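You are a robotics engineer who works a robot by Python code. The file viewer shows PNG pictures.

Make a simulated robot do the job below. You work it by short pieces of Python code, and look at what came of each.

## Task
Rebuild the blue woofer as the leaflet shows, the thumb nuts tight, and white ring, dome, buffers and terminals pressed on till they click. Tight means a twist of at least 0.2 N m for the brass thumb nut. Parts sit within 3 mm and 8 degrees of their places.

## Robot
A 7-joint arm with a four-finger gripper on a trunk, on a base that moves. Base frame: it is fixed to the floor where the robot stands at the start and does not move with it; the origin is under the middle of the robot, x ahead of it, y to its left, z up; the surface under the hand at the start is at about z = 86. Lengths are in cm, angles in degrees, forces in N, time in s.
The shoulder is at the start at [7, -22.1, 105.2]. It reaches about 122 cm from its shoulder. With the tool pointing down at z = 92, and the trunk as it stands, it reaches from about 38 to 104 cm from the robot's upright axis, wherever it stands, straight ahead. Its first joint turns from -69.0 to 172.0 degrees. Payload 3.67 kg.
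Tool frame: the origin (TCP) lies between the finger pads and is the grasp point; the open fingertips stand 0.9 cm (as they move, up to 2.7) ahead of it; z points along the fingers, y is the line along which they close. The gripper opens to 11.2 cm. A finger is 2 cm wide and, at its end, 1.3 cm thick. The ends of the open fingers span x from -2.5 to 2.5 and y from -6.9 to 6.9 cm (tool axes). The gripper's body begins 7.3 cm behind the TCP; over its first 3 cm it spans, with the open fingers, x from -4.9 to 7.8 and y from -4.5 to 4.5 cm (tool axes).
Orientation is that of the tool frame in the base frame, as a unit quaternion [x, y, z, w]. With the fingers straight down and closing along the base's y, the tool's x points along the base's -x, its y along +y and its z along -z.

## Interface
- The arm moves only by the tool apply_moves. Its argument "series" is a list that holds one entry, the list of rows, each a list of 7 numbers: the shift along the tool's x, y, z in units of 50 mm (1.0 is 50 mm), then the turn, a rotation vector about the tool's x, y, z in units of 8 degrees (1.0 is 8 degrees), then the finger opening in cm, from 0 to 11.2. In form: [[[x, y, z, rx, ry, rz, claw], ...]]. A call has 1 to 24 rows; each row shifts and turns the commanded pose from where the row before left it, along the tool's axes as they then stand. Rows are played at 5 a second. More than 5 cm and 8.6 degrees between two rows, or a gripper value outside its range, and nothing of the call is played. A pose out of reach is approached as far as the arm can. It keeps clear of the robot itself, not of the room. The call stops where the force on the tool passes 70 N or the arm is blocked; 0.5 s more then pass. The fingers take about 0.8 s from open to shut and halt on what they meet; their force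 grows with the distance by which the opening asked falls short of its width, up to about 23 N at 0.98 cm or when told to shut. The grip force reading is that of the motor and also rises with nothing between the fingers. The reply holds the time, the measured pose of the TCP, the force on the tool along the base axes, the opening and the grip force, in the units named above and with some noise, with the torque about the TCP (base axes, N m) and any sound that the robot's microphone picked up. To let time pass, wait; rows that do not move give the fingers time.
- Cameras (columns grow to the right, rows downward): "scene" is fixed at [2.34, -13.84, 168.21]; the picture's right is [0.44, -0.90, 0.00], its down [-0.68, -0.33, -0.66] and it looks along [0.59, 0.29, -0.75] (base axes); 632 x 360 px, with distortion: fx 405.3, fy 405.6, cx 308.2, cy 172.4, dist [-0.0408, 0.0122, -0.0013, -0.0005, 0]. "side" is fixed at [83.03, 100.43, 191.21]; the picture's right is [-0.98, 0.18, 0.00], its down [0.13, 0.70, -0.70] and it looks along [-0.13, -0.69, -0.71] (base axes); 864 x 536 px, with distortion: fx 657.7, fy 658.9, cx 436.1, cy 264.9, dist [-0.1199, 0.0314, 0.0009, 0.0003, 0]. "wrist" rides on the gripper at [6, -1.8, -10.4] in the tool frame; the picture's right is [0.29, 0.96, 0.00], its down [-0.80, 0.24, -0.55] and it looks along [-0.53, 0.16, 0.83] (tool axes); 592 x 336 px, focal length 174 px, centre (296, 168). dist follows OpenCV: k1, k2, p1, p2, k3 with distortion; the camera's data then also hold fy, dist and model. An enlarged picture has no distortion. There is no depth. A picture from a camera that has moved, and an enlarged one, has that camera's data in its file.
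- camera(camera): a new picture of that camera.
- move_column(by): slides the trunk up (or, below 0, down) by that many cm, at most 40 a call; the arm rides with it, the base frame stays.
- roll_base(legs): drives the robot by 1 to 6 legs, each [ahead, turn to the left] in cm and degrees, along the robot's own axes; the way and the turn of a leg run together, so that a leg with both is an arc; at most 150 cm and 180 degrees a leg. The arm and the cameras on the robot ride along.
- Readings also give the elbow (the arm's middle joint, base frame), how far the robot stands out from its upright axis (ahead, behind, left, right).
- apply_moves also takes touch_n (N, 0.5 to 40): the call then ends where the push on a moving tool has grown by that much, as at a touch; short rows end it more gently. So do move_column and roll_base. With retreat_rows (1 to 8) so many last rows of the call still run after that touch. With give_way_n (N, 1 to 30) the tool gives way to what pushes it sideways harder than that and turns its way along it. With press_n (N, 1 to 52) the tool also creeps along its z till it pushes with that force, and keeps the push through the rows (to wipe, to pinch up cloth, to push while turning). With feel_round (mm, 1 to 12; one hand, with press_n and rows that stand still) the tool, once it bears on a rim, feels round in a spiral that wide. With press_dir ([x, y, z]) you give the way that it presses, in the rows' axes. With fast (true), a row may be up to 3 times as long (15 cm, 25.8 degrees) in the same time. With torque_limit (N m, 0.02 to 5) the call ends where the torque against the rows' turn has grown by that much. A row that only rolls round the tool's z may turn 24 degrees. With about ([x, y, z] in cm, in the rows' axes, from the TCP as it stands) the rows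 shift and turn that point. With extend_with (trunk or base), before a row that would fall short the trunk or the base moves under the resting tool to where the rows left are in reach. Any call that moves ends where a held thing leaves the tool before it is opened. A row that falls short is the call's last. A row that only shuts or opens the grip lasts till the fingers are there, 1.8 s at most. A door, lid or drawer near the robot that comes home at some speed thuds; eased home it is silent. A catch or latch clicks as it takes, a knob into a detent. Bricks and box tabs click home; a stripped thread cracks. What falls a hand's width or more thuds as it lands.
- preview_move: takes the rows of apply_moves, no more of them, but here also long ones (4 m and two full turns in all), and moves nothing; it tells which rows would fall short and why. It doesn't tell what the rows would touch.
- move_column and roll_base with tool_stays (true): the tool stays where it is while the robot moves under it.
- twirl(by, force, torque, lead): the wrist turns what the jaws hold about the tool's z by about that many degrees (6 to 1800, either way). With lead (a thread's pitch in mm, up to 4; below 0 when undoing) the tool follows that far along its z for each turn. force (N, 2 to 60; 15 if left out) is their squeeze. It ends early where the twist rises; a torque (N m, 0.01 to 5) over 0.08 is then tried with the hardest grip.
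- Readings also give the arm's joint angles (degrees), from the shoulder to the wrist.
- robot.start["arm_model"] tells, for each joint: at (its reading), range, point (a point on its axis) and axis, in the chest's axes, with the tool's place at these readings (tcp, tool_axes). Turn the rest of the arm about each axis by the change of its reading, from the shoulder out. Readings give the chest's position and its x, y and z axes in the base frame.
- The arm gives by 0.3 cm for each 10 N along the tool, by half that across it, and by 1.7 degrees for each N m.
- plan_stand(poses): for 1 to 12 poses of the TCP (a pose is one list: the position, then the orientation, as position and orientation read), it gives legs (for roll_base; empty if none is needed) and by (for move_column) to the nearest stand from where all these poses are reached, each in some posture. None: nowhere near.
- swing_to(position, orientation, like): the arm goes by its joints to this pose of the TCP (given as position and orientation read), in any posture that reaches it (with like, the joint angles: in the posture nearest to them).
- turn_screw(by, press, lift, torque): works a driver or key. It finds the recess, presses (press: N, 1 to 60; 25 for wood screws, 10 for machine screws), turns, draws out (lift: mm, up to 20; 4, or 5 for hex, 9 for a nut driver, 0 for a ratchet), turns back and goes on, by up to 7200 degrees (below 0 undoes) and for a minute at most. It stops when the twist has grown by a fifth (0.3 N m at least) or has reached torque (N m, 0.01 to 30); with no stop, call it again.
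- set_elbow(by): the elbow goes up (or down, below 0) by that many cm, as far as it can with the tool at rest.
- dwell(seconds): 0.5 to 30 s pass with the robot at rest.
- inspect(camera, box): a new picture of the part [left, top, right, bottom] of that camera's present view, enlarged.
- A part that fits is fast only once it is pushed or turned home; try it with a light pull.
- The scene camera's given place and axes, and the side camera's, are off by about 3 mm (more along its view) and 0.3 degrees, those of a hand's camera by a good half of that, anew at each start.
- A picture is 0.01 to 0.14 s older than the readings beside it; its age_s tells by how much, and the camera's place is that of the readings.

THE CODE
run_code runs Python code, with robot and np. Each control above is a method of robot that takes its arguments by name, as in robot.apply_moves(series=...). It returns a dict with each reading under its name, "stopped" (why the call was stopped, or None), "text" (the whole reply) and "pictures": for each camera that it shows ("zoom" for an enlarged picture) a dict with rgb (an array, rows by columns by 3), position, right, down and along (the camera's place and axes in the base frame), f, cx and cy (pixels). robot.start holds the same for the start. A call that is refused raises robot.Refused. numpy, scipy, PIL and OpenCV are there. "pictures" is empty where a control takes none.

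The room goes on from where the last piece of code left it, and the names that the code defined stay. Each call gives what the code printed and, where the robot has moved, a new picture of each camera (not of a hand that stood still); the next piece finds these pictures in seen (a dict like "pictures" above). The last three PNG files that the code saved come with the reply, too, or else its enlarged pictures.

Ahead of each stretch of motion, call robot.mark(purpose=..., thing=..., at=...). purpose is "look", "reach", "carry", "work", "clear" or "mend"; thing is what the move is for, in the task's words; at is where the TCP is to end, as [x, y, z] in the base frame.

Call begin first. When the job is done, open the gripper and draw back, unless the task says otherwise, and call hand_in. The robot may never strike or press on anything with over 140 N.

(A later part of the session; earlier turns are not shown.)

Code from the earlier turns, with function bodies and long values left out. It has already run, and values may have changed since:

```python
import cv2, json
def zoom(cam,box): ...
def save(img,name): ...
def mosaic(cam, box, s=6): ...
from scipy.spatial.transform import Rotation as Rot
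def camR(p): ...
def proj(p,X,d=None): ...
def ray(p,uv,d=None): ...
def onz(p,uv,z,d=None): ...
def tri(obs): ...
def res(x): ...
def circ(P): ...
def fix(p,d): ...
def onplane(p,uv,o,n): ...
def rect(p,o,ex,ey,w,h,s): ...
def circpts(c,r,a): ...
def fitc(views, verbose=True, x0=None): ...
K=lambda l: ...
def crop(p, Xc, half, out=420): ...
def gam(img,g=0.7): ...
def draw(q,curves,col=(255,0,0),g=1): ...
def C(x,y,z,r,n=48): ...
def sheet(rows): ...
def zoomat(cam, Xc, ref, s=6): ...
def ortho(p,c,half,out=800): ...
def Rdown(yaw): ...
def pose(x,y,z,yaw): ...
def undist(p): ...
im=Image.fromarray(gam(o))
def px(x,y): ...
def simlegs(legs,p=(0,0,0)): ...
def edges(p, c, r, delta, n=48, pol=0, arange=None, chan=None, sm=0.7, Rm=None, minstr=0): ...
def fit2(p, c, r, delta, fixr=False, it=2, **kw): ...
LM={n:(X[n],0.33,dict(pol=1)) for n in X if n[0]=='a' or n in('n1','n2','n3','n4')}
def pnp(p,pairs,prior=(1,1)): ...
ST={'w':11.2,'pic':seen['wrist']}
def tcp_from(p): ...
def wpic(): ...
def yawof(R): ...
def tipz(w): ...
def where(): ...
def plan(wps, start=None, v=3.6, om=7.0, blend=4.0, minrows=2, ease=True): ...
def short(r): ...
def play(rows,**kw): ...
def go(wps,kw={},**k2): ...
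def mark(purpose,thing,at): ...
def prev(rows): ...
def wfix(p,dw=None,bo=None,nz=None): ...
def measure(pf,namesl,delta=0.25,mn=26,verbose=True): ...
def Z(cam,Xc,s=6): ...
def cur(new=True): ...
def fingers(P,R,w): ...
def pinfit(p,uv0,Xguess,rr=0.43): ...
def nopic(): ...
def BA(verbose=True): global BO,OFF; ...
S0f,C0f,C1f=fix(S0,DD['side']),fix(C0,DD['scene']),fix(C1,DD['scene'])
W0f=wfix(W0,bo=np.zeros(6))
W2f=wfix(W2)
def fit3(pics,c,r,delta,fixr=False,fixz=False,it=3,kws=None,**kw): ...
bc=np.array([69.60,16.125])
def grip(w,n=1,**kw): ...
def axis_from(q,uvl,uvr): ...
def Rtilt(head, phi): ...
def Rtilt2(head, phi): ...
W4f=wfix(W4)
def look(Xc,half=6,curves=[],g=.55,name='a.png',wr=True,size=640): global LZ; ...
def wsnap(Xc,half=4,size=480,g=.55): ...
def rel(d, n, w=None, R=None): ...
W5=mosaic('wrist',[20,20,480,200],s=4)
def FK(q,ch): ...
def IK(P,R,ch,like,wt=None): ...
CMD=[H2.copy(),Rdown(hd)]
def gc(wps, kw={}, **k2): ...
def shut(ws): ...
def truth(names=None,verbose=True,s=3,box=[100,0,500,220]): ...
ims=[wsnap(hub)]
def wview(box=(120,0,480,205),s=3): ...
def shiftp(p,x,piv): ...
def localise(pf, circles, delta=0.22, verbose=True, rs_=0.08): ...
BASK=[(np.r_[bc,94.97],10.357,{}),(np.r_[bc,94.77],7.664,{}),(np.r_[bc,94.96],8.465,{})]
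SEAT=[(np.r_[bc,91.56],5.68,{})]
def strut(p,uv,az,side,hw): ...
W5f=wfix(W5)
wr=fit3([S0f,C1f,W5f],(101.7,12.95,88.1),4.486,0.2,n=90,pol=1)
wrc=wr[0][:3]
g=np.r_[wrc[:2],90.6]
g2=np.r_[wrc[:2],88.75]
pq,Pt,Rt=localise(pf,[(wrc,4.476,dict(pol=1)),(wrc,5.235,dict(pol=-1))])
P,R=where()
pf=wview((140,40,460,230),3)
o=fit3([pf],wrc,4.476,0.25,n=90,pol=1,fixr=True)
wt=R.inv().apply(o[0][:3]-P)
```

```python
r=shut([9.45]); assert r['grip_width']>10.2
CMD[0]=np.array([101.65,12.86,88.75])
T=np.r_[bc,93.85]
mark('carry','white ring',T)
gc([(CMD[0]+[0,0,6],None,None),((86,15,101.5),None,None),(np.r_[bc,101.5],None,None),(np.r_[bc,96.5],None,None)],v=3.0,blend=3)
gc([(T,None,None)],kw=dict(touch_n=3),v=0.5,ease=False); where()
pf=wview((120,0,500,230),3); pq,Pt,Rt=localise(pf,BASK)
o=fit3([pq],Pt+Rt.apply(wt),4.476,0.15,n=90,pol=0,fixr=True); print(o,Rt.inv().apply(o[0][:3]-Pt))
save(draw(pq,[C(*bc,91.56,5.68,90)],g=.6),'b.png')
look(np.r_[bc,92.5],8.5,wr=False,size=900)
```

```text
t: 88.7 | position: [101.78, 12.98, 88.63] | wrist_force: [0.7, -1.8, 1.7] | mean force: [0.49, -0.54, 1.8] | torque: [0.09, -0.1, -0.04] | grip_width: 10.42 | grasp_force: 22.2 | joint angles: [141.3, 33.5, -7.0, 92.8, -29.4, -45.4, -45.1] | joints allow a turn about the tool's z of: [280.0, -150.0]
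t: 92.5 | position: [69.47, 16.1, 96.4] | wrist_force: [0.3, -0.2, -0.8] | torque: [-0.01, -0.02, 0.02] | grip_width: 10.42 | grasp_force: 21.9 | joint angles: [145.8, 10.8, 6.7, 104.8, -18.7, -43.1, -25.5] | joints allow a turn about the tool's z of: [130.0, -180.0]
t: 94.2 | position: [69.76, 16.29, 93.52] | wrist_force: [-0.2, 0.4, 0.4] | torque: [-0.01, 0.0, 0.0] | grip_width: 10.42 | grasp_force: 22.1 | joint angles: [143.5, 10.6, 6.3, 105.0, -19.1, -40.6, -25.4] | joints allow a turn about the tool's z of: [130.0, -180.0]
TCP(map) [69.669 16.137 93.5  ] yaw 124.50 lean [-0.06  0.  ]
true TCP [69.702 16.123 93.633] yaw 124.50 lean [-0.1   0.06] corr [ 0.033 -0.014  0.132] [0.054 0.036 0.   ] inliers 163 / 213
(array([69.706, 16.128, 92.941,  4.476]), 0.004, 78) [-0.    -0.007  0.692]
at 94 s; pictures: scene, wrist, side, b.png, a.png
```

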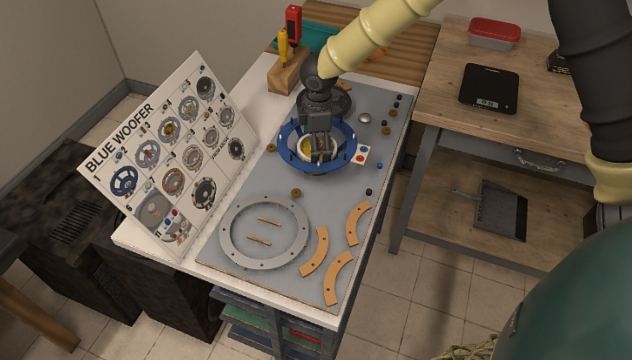

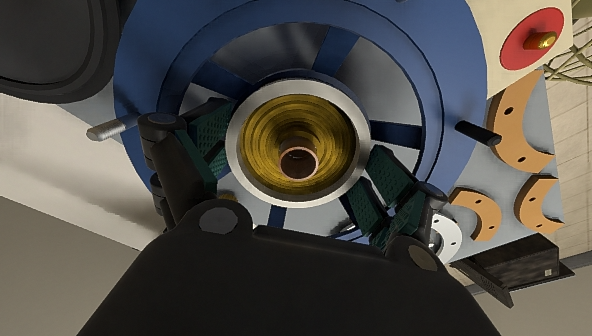

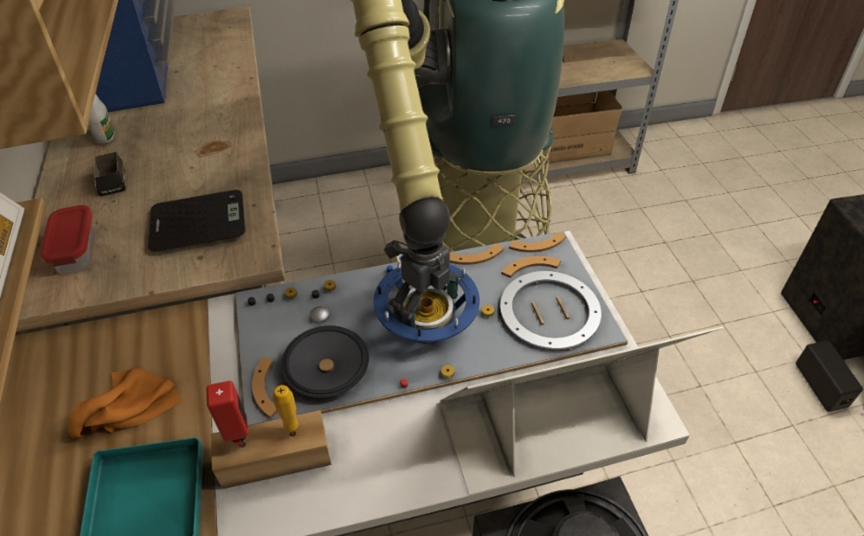

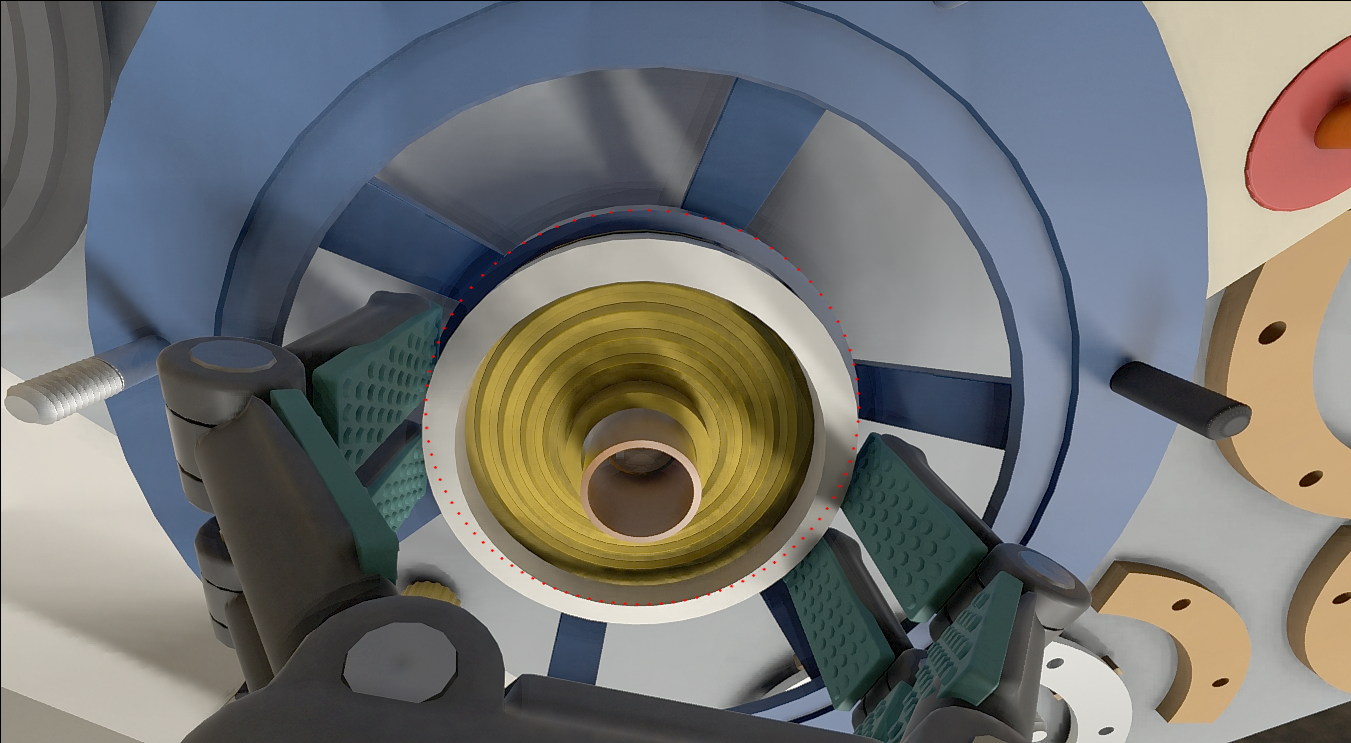

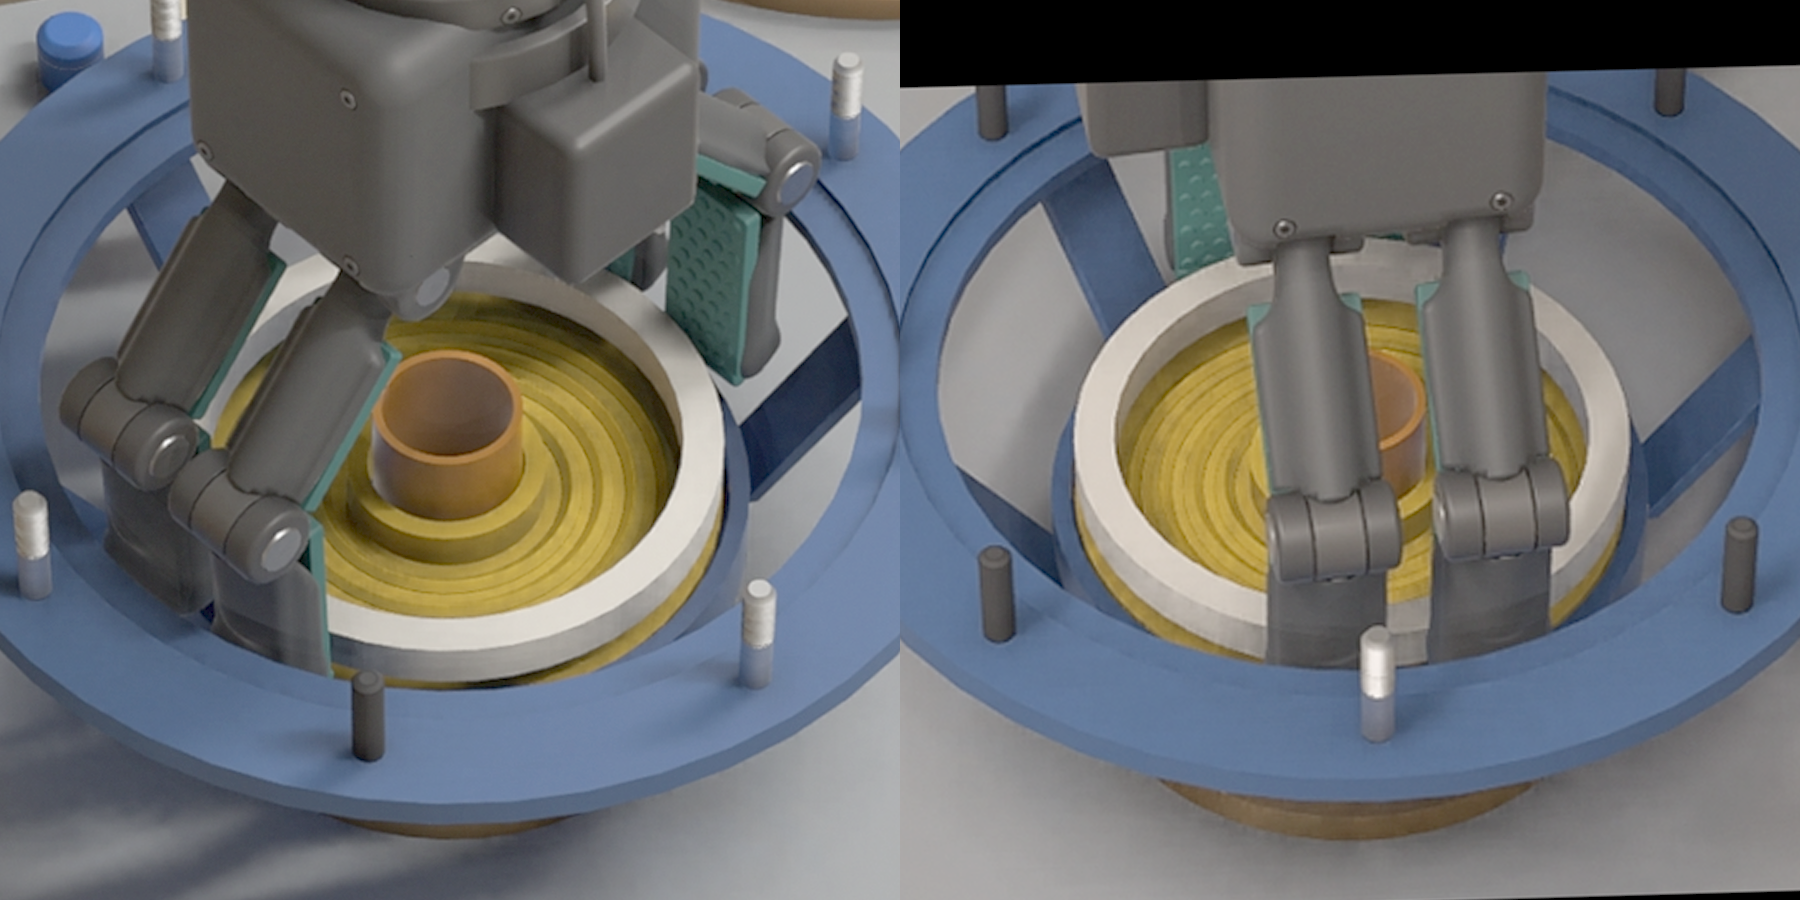

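```python
zs,zc=LZ['side'],LZ['scene']
print('ring inner',fit3([zs,zc],(69.7,16.13,92.94),4.476,0.15,n=120,pol=0,fixr=True))
print('ring outer',fit3([zs,zc],(69.7,16.13,92.94),5.235,0.12,n=120,pol=-1,fixr=True))
for c,rr,_ in BASK+SEAT: print(rr,fit3([zs,zc],c,rr,0.15,n=150,fixr=True))
print('seat wrist',fit3([pq],np.r_[bc,91.56],5.68,0.2,n=150,fixr=True))
pq2,Pt,Rt=localise(pf,BASK+SEAT)
nopic()
```

```text
ring inner (array([69.691, 16.136, 92.965,  4.476]), 0.005, 143)
ring outer (array([69.688, 16.135, 92.965,  5.235]), 0.005, 141)
10.357 (array([69.603, 16.141, 94.984, 10.357]), 0.007, 191)
7.664 (array([69.603, 16.141, 94.792,  7.664]), 0.006, 180)
8.465 (array([69.603, 16.142, 94.987,  8.465]), 0.006, 195)
5.68 (array([69.609, 16.145, 91.535,  5.68 ]), 0.025, 83)
seat wrist (array([69.6  , 16.131, 91.618,  5.68 ]), 0.011, 67)
true TCP [69.703 16.123 93.631] yaw 124.50 lean [-0.08  0.03] corr [ 0.035 -0.014  0.131] [0.026 0.021 0.   ] inliers 229 / 308
at 94 s; pictures: none, as the robot has not moved
```

```python
bc=np.array([69.603,16.138]); BASK=[(np.r_[bc,94.985],10.357,{}),(np.r_[bc,94.79],7.664,{}),(np.r_[bc,94.985],8.465,{})]
mark('work','white ring',np.r_[bc,93.0])
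r=play(rel([-0.085,0,-0.1],1)+rel([0,0,-0.8],5),touch_n=4)
def ringnow():
    zs,zc=Z('side',np.r_[bc,92.4]),Z('scene',np.r_[bc,92.4]); P,R=cur()
    o=fit3([zs,zc],np.r_[bc,ST.get('rz',92.4)],4.476,0.25,n=120,pol=0,fixr=True); o=fit3([zs,zc],o[0][:3],5.235,0.1,n=120,pol=-1,fixr=True); print('ring',o,'TCP',P); return o[0][:3]
ringnow(); nopic()
```

```text
t: 95.6 | position: [69.61, 16.11, 93.03] | wrist_force: [0.6, 0.6, 2.0] | torque: [0.02, 0.0, 0.03] | grip_width: 10.42 | grasp_force: 22.3 | joint angles: [143.2, 10.5, 6.3, 105.2, -19.1, -40.0, -25.3] | joints allow a turn about the tool's z of: [130.0, -180.0]
ring (array([69.595, 16.077, 92.46 ,  5.235]), 0.004, 138) TCP [69.43  16.158 93.061]
at 96 s; pictures: scene, wrist, side
```

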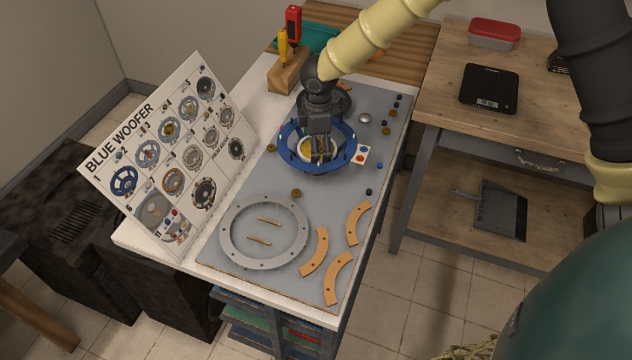

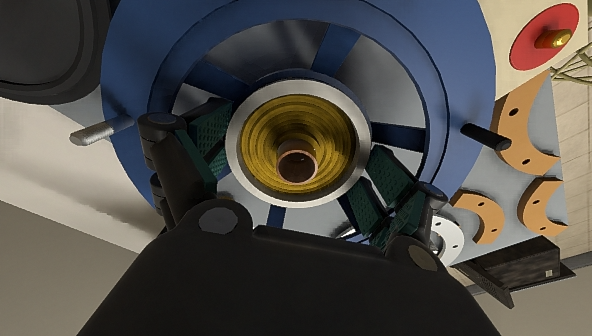

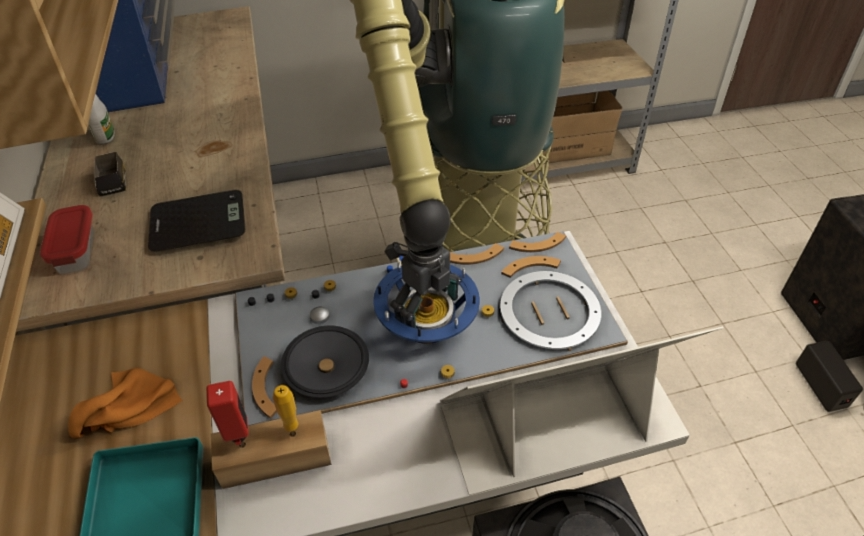

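```python
def press(n,rows=5,**kw): return play([[0,0,0,0,0,0,ST['w']]]*rows,press_n=n,**kw)
r=press(15,6); ringnow(); nopic()
```

```text
t: 96.9 | position: [69.72, 16.18, 92.83] | wrist_force: [3.3, -0.9, 13.5] | mean force: [1.7, 0.54, 11.39] | torque: [-0.02, -0.03, -0.07] | grip_width: 10.42 | grasp_force: 22.6 | joint angles: [142.9, 10.5, 6.3, 105.0, -19.1, -39.9, -25.2] | joints allow a turn about the tool's z of: [130.0, -180.0] | heard: snap
ring (array([69.598, 16.136, 92.362,  5.234]), 0.004, 138) TCP [69.654 16.123 92.888]
at 97 s; pictures: scene, wrist, side
```

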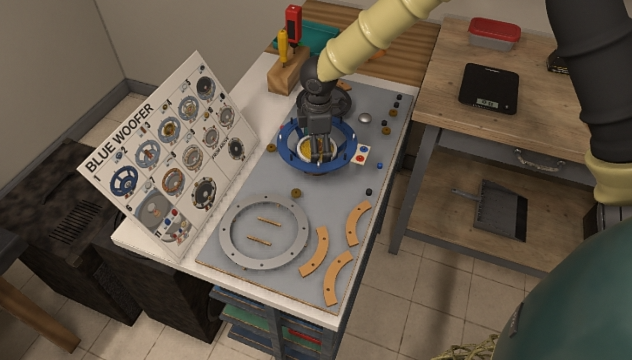

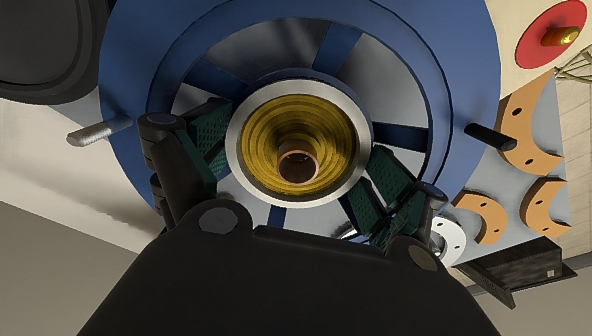

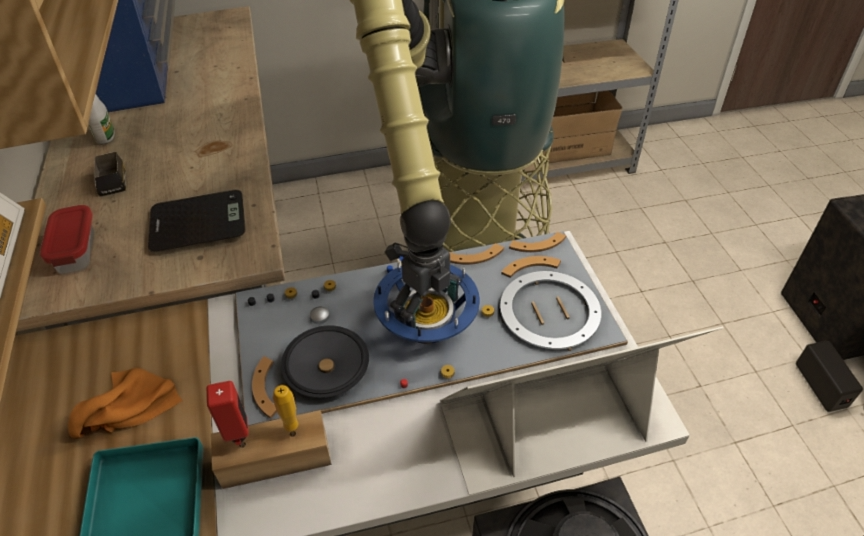

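```python
r=play(rel([0,0,0.5],3)+[[0,0,0,0,0,0,ST['w']]]*2); ringnow(); nopic()
```

```text
t: 98.0 | position: [69.72, 16.18, 92.84] | wrist_force: [1.3, 0.7, 3.3] | mean force: [1.55, 1.04, 3.43] | torque: [0.02, -0.02, -0.05] | grip_width: 10.42 | grasp_force: 22.1 | joint angles: [143.0, 10.4, 6.3, 105.1, -19.1, -39.9, -25.2] | joints allow a turn about the tool's z of: [130.0, -180.0]
ring (array([69.596, 16.137, 92.363,  5.232]), 0.004, 136) TCP [69.655 16.119 92.896]
at 98 s; pictures: scene, wrist, side
```

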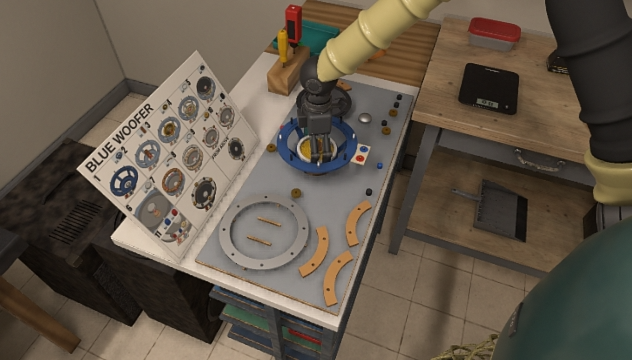

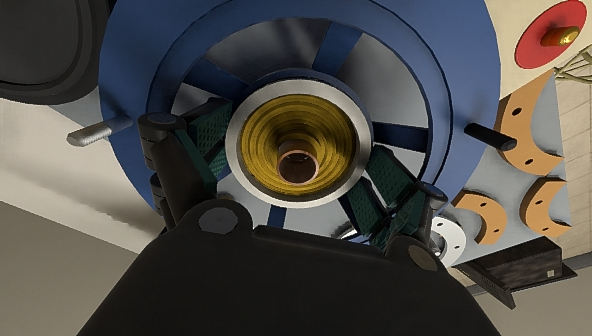

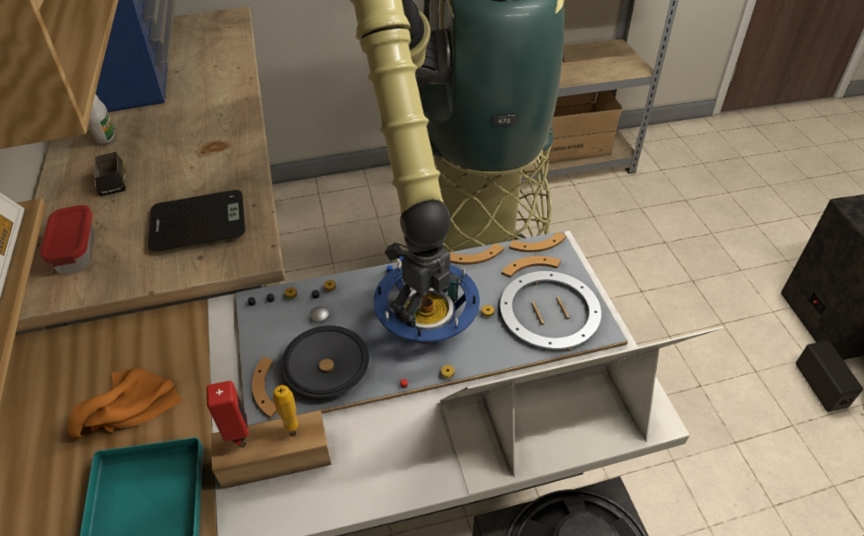

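```python
r=play(rel([0,0,0.35],2)+[[0,0,0,0,0,0,ST['w']]]*2); ringnow(); nopic()
```

```text
t: 98.9 | position: [69.72, 16.18, 92.84] | wrist_force: [0.8, 0.9, -5.3] | mean force: [2.07, 0.86, -4.01] | torque: [0.05, -0.03, -0.1] | grip_width: 10.42 | grasp_force: 21.8 | joint angles: [143.1, 10.4, 6.3, 105.2, -19.1, -39.9, -25.2] | joints allow a turn about the tool's z of: [130.0, -180.0]
ring (array([69.595, 16.136, 92.364,  5.232]), 0.004, 134) TCP [69.659 16.127 92.903]
at 99 s; pictures: scene, wrist, side
```

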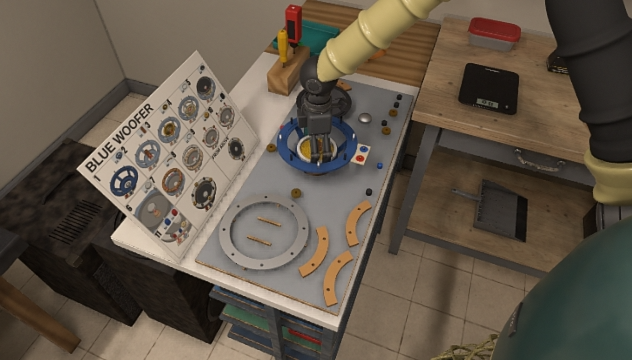

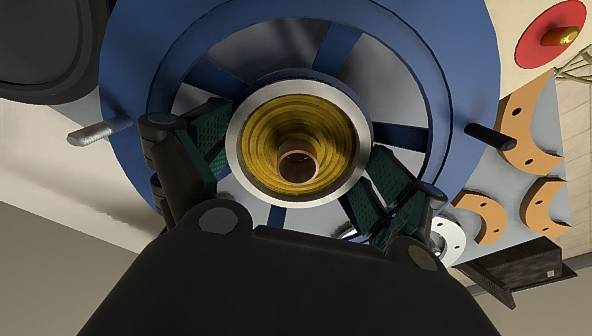

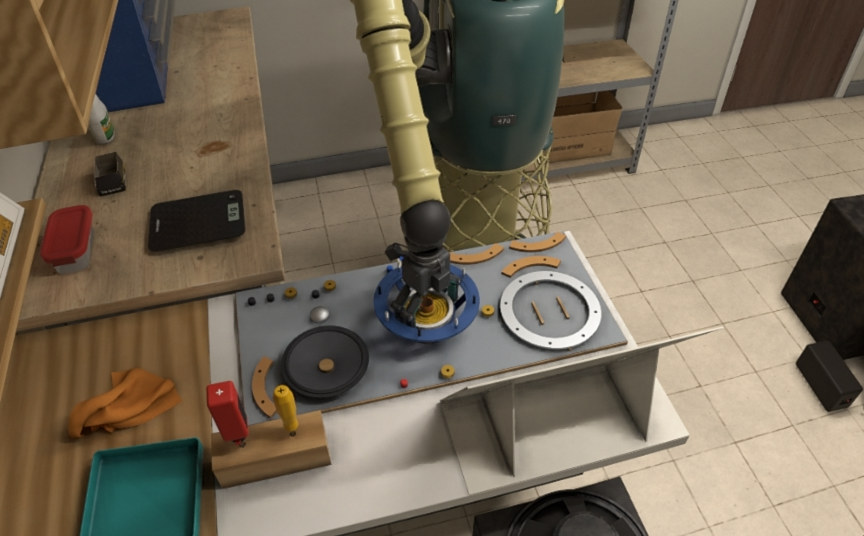

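```python
cn=fit3([S0f,C1f,W5f,W2f],(90.52,23.63,89.88),8.35,0.15,n=150,kws=[dict(arange=(180,360)),dict(arange=(-80,100)),dict(arange=(200,300)),dict(arange=(200,300))]); print(cn)
cnc=cn[0][:3]
# cross-section: rays from several cameras cut with a radial plane
import matplotlib; matplotlib.use('Agg'); import matplotlib.pyplot as plt
def section(p,az,rr=(6.2,8.8),zz=(89.3,90.8),s=300):
    a=np.radians(az); er=np.array([np.cos(a),np.sin(a),0])
    return gam(rect(p,np.r_[cnc[:2],zz[1]]+rr[0]*er,er,np.array([0,0,-1.]),rr[1]-rr[0],zz[1]-zz[0],s),.45)
def azto(p): d=p['position'][:2]-cnc[:2]; return np.degrees(np.arctan2(d[1],d[0]))
ims=[section(W5f,azto(W5f)),section(S0f,azto(S0f)+180),section(C1f,azto(C1f)+180),section(W4f,azto(W4f)+79)]
print([ (np.degrees(np.arctan2(p['position'][2]-90,np.linalg.norm(p['position'][:2]-cnc[:2])))) for p in(W5f,S0f,C1f)])
def topprof(p,az,z=90.0):
    a=np.radians(az); er=np.array([np.cos(a),np.sin(a),0]); et=np.array([-np.sin(a),np.cos(a),0])
    return gam(rect(p,np.r_[cnc[:2],z]+6*er-0.3*et,er,et,3,0.6,500),.4)
L=[(W5f,0),(W2f,0),(S0f,0),(S0f,180),(S0f,90),(C1f,180),(C1f,90),(W2f,-60)]
im=np.vstack([topprof(p,azto(p)+d)[50:200] for p,d in L]).copy()
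for i in range(31): cv2.line(im,(i*50,0),(i*50,25 if i%5==0 else 10),(255,0,0),1)
for p,d in L:
    a=np.radians(azto(p)+d); er=np.array([np.cos(a),np.sin(a),0]); v=p['position']-(np.r_[cnc[:2],90]+7.3*er); print('dr per dz',-(v@er)/v[2])
save(cv2.normalize(im,None,0,255,cv2.NORM_MINMAX),'a.png'); save(ims[3],'b.png')
```

```text
(array([90.513, 23.603, 89.894,  8.362]), 0.006, 384)
Traceback (most recent call last):
  File "code56", line 5, in <module>
    import matplotlib; matplotlib.use('Agg'); import matplotlib.pyplot as plt
    ^^^^^^^^^^^^^^^^^
ModuleNotFoundError: No module named 'matplotlib'
at 99 s; pictures: none, as the robot has not moved
```

```python
def section(p,az,rr=(6.2,8.8),zz=(89.3,90.8),s=300):
    a=np.radians(az); er=np.array([np.cos(a),np.sin(a),0])
    return gam(rect(p,np.r_[cnc[:2],zz[1]]+rr[0]*er,er,np.array([0,0,-1.]),rr[1]-rr[0],zz[1]-zz[0],s),.45)
def azto(p): d=p['position'][:2]-cnc[:2]; return np.degrees(np.arctan2(d[1],d[0]))
def topprof(p,az,z=89.9):
    a=np.radians(az); er=np.array([np.cos(a),np.sin(a),0]); et=np.array([-np.sin(a),np.cos(a),0])
    im=rect(p,np.r_[cnc[:2],z]+6*er-0.3*et,er,et,3,0.6,500)[90:210].mean(2); return np.repeat(np.clip((im-10)*3.5,0,255).astype(np.uint8)[...,None],3,2)
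L=[(W5f,0),(W2f,0),(S0f,0),(S0f,180),(S0f,90),(C1f,180),(C1f,90),(W2f,-60),(W0f,180)]
im=np.vstack([topprof(p,azto(p)+d) for p,d in L]).copy()
for j in range(len(L)):
    for i in range(31): cv2.line(im,(i*50,j*120),(i*50,j*120+(25 if i%5==0 else 10)),(255,0,0),1)
for p,d in L:
    a=np.radians(azto(p)+d); er=np.array([np.cos(a),np.sin(a),0]); v=p['position']-(np.r_[cnc[:2],90]+7.3*er); print('apparent dr per dz',round(-(v@er)/v[2],2))
save(im,'a.png'); save(np.hstack([section(W4f,azto(W4f)+79),section(W4f,azto(W4f)-79)]),'b.png')
```

```text
apparent dr per dz -0.95
apparent dr per dz -1.27
apparent dr per dz -0.69
apparent dr per dz 0.83
apparent dr per dz 0.07
apparent dr per dz 1.32
apparent dr per dz 0.09
apparent dr per dz -0.47
apparent dr per dz 1.14
at 99 s; pictures: a.png, b.png
```

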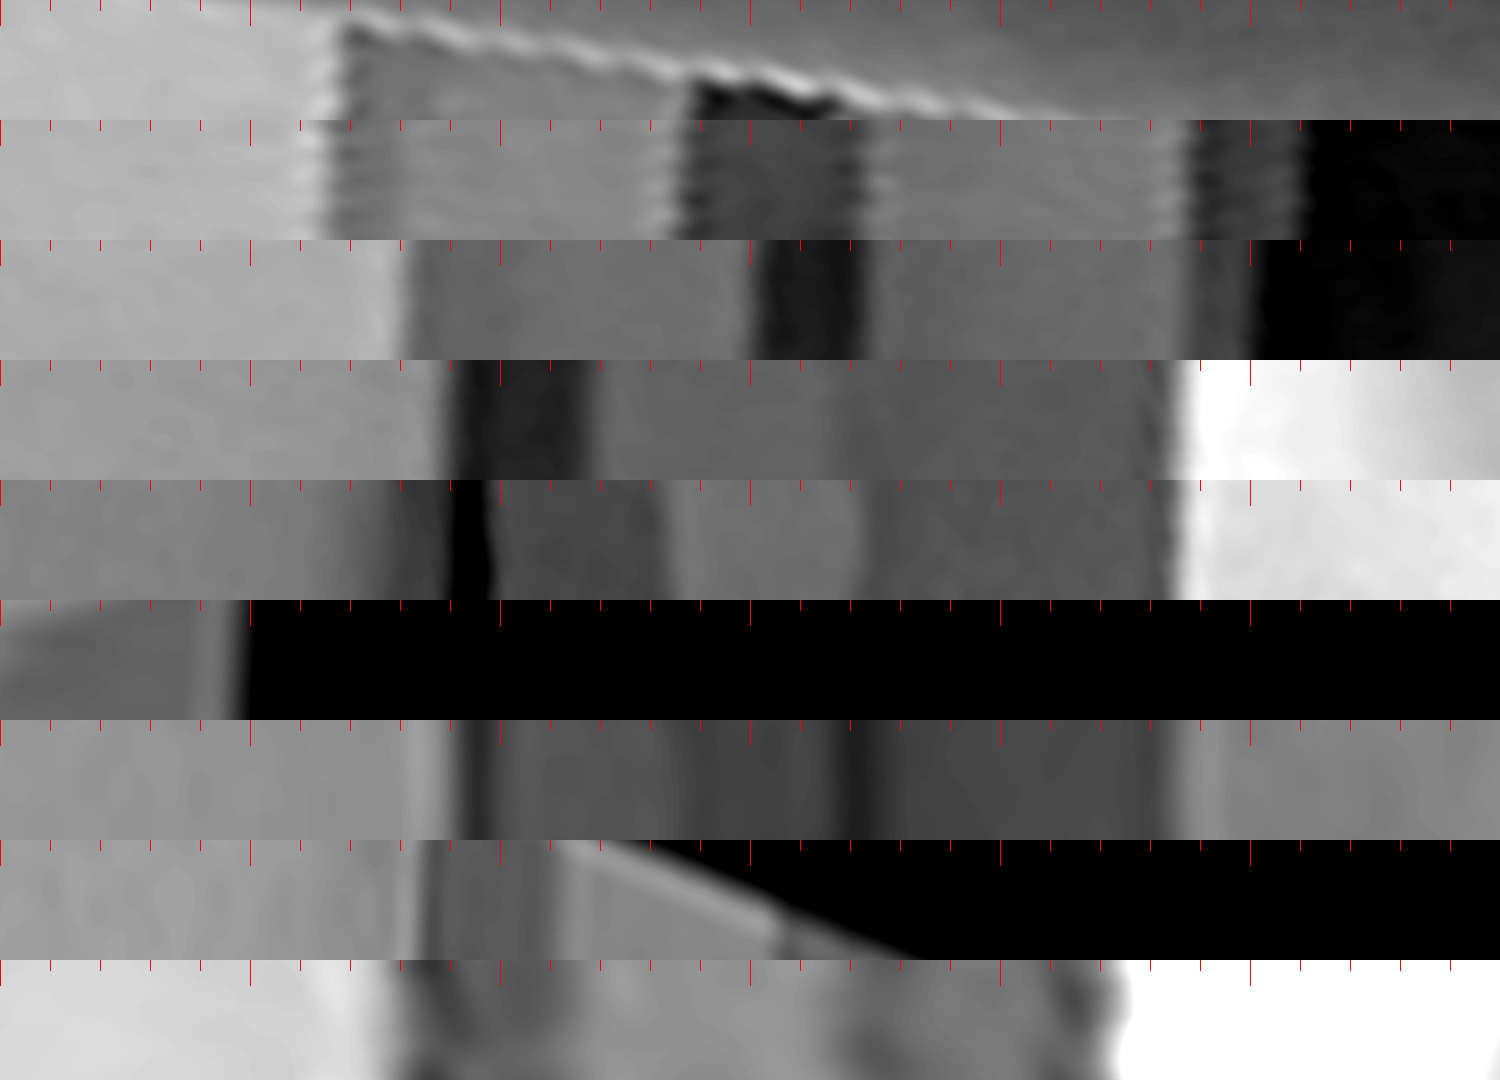

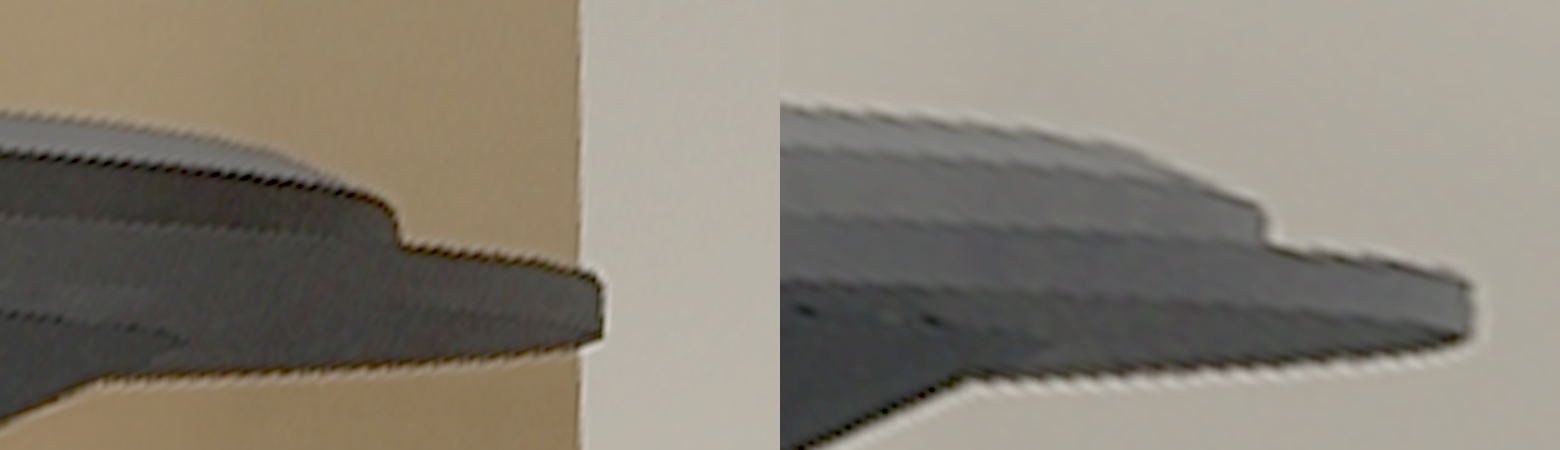

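```python
al=4.6; er=np.array([np.cos(np.radians(al)),np.sin(np.radians(al)),0])
Rc=Rdown(94.6)*Rot.from_euler('x',-12,degrees=True); print(Rc.apply([0,0,1]))
Gc=np.r_[cnc[:2],92.32]+7.956*er
mark('clear','white ring',np.r_[bc,101])
play(rel([0,0,-0.15],1,w=10.3)+[[0,0,0,0,0,0,11.2]]); CMD[0]=np.array([69.56,16.11,92.9]); CMD[1]=Rdown(124.6)
Hc=Gc+[0,0,1.5]
mark('reach','cone',Hc)
gc([(CMD[0]+[0,0,8.5],None,11.2),((84,20,102),Rdown(106)*Rot.from_euler('x',-7,degrees=True),6),(Hc+[0,0,5],Rc,3.3),(Hc,None,3.3)],v=3.3,blend=3); P,R=where()
CONE=lambda c:[(np.array(c),8.362,{})]
pf=wview((100,0,520,240),3); pq,Pt,Rt=localise(pf,CONE(cnc)+[(LM[n][0],LM[n][1],LM[n][2]) for n in('a4a','a4b','n3','n4')])
print('want',Hc,'rot err',np.degrees((Rt*Rc.inv()).as_rotvec()))
save(draw(pq,[C(*cnc,8.362,120)]+fingers(Pt,Rt,3.3),g=.5),'b.png')
look(Gc-[0,0,2],4,fingers(Pt,Rt,3.3),g=.45)
```

```text
[-0.207 -0.017 -0.978]
t: 100.3 | position: [69.69, 16.17, 92.78] | wrist_force: [0.6, 0.3, 1.0] | torque: [0.02, 0.04, -0.02] | grip_width: 11.21 | grasp_force: 0.1 | joint angles: [143.0, 10.4, 6.3, 105.2, -19.0, -39.8, -25.2] | joints allow a turn about the tool's z of: [130.0, -180.0]
t: 104.7 | position: [98.3, 24.25, 93.66] | wrist_force: [0.0, -0.5, 0.2] | torque: [0.02, -0.03, -0.02] | grip_width: 3.27 | grasp_force: 0.1 | joint angles: [131.8, 28.9, -1.2, 72.4, -8.9, -62.1, -26.8] | joints allow a turn about the tool's z of: [240.0, -170.0]
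TCP(map) [98.194 24.172 93.752] yaw 94.86 lean [-11.69  -1.04]
true TCP [98.244 24.144 93.824] yaw 94.83 lean [-11.68  -1.04] corr [ 0.05  -0.028  0.072] [-0.006 -0.016 -0.029] inliers 154 / 175
want [98.444 24.241 93.82 ] rot err [-0.034 -0.196  0.229]
at 105 s; pictures: scene, wrist, side, b.png, a.png
```

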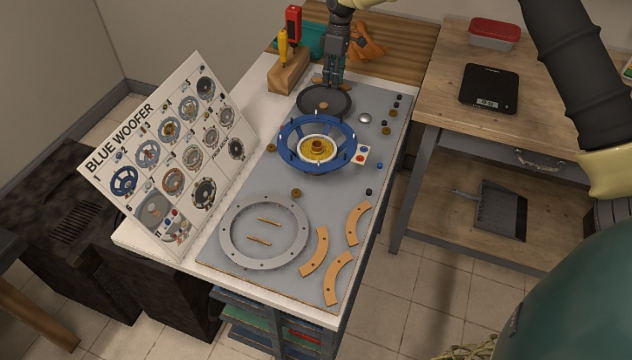

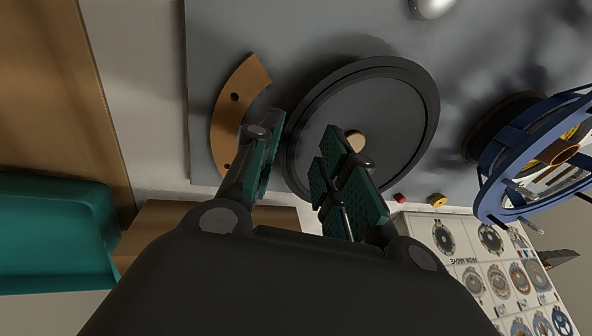

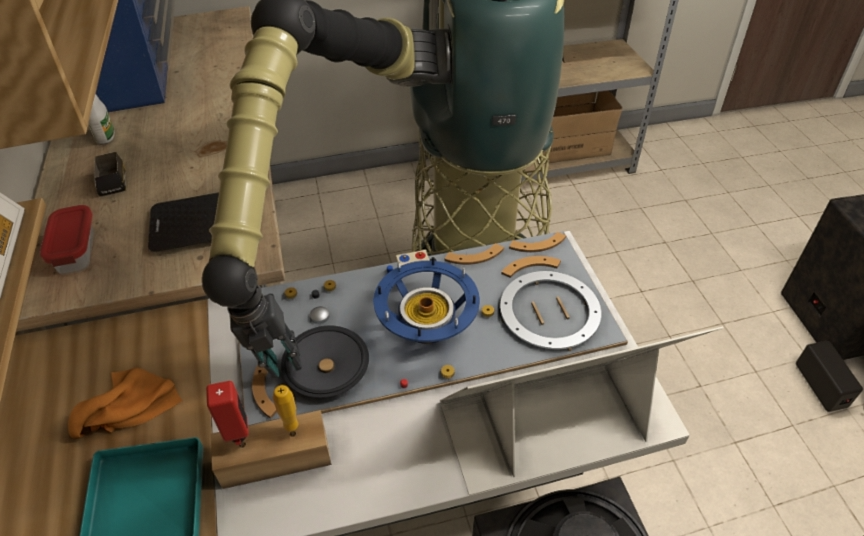

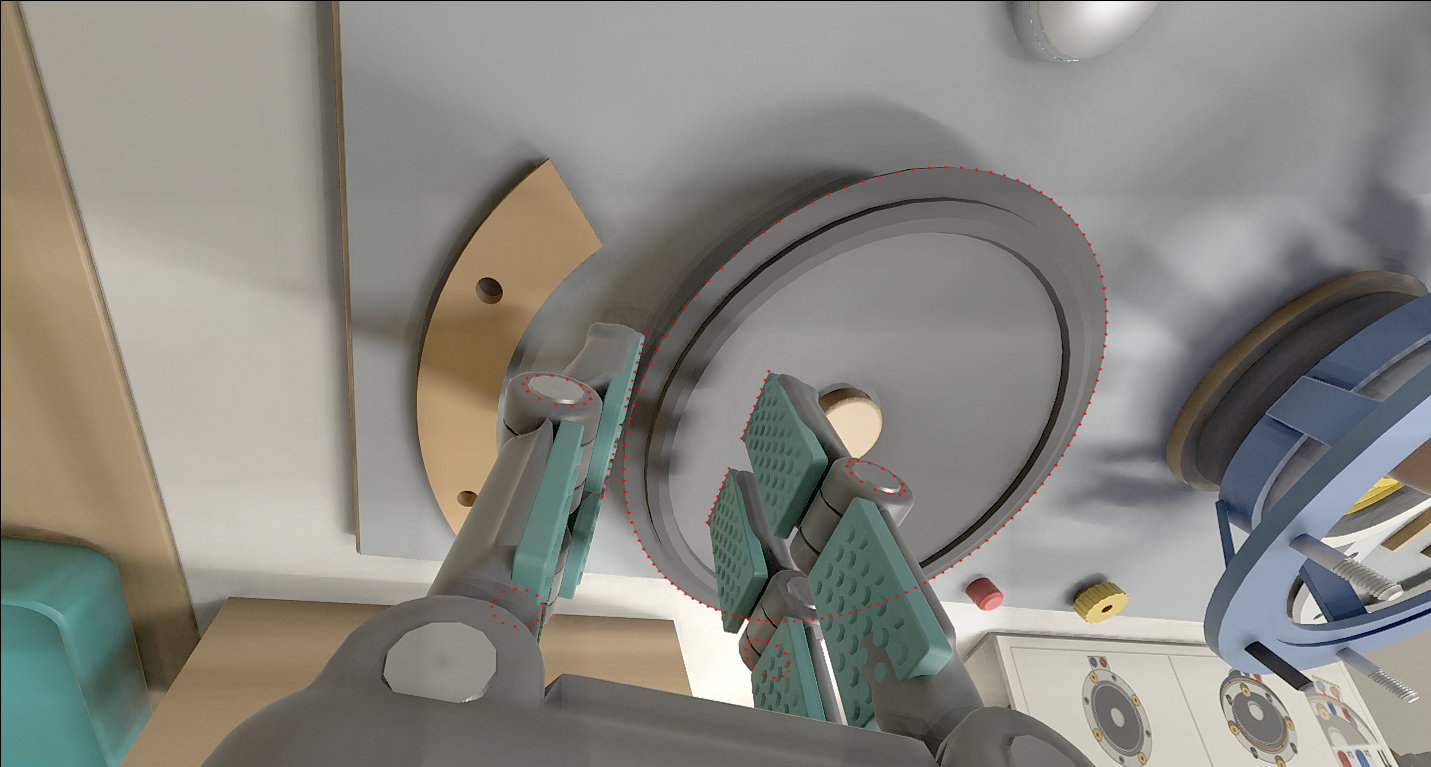

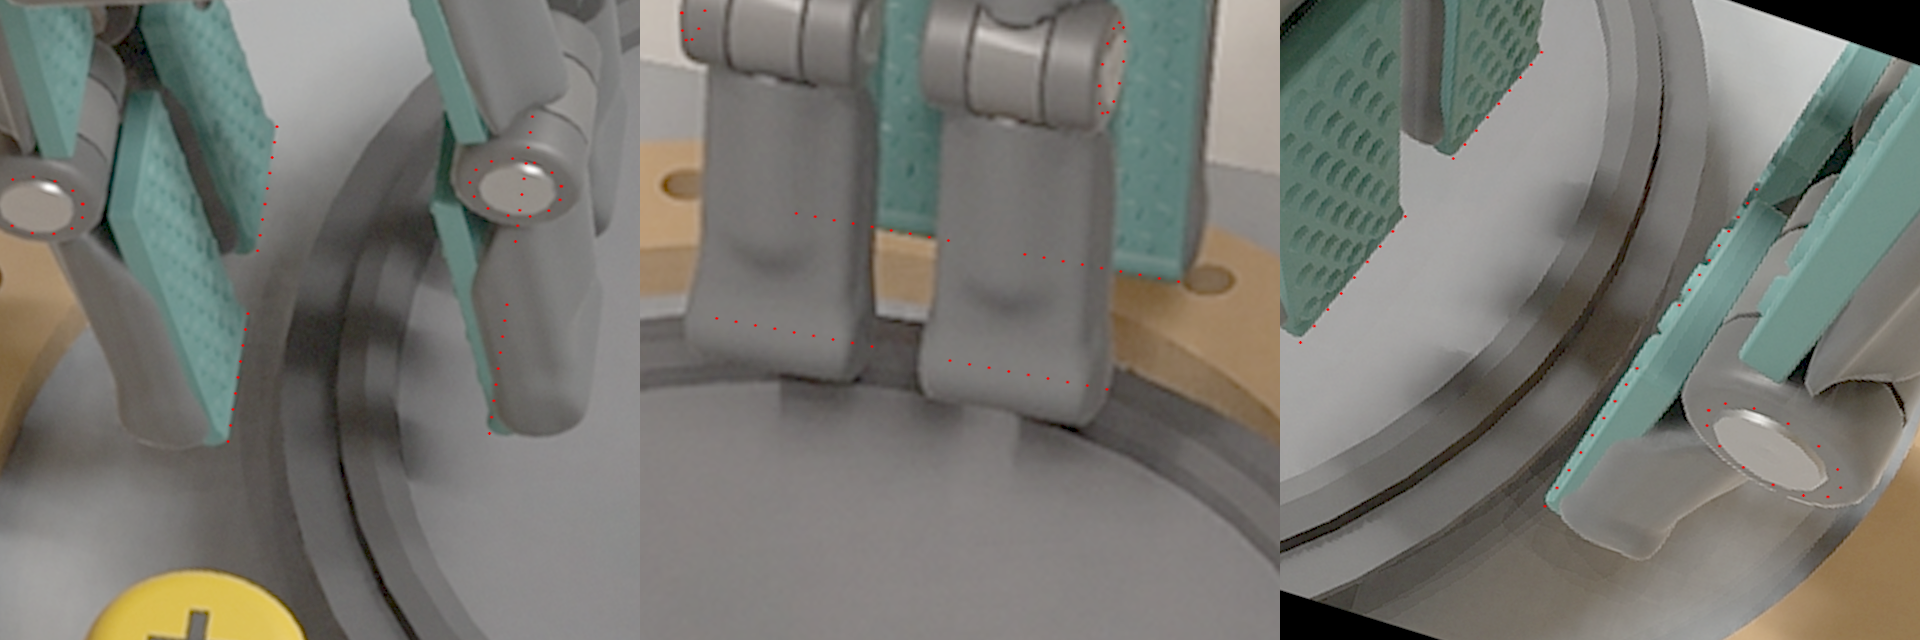

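```python
CMD[0]=CMD[0]+[-0.15,-0.08,0.0]
mark('reach','cone',Gc)
gc([(Gc+[0,0,0.9],None,None),(Gc-[0,0,0.0],None,None)],kw=dict(touch_n=2),v=0.4,blend=0.2); where()
LOC=CONE(cnc)+[(LM[n][0],LM[n][1],LM[n][2]) for n in('a4a','a4b','n3','n4')]
pf=wview((100,0,520,240),3); pq,Pt,Rt=localise(pf,LOC); print('want',Gc,'err',Pt-Gc)
look(Gc-[0,0,2],4,fingers(Pt,Rt,3.3),g=.45)
```

```text
t: 106.3 | position: [98.8, 24.55, 92.2] | wrist_force: [-0.1, 0.1, 0.2] | torque: [-0.03, -0.01, 0.01] | grip_width: 3.27 | grasp_force: 0.1 | joint angles: [130.4, 29.2, -0.9, 71.7, -8.8, -61.5, -27.2] | joints allow a turn about the tool's z of: [240.0, -170.0]
TCP(map) [98.53  24.467 92.361] yaw 94.80 lean [-11.75  -1.08]
true TCP [98.623 24.372 92.329] yaw 94.83 lean [-11.69  -1.05] corr [ 0.094 -0.096 -0.032] [ 0.038 -0.06   0.03 ] inliers 141 / 157
want [98.444 24.241 92.32 ] err [0.18  0.131 0.009]
at 106 s; pictures: scene, wrist, side, a.png
```

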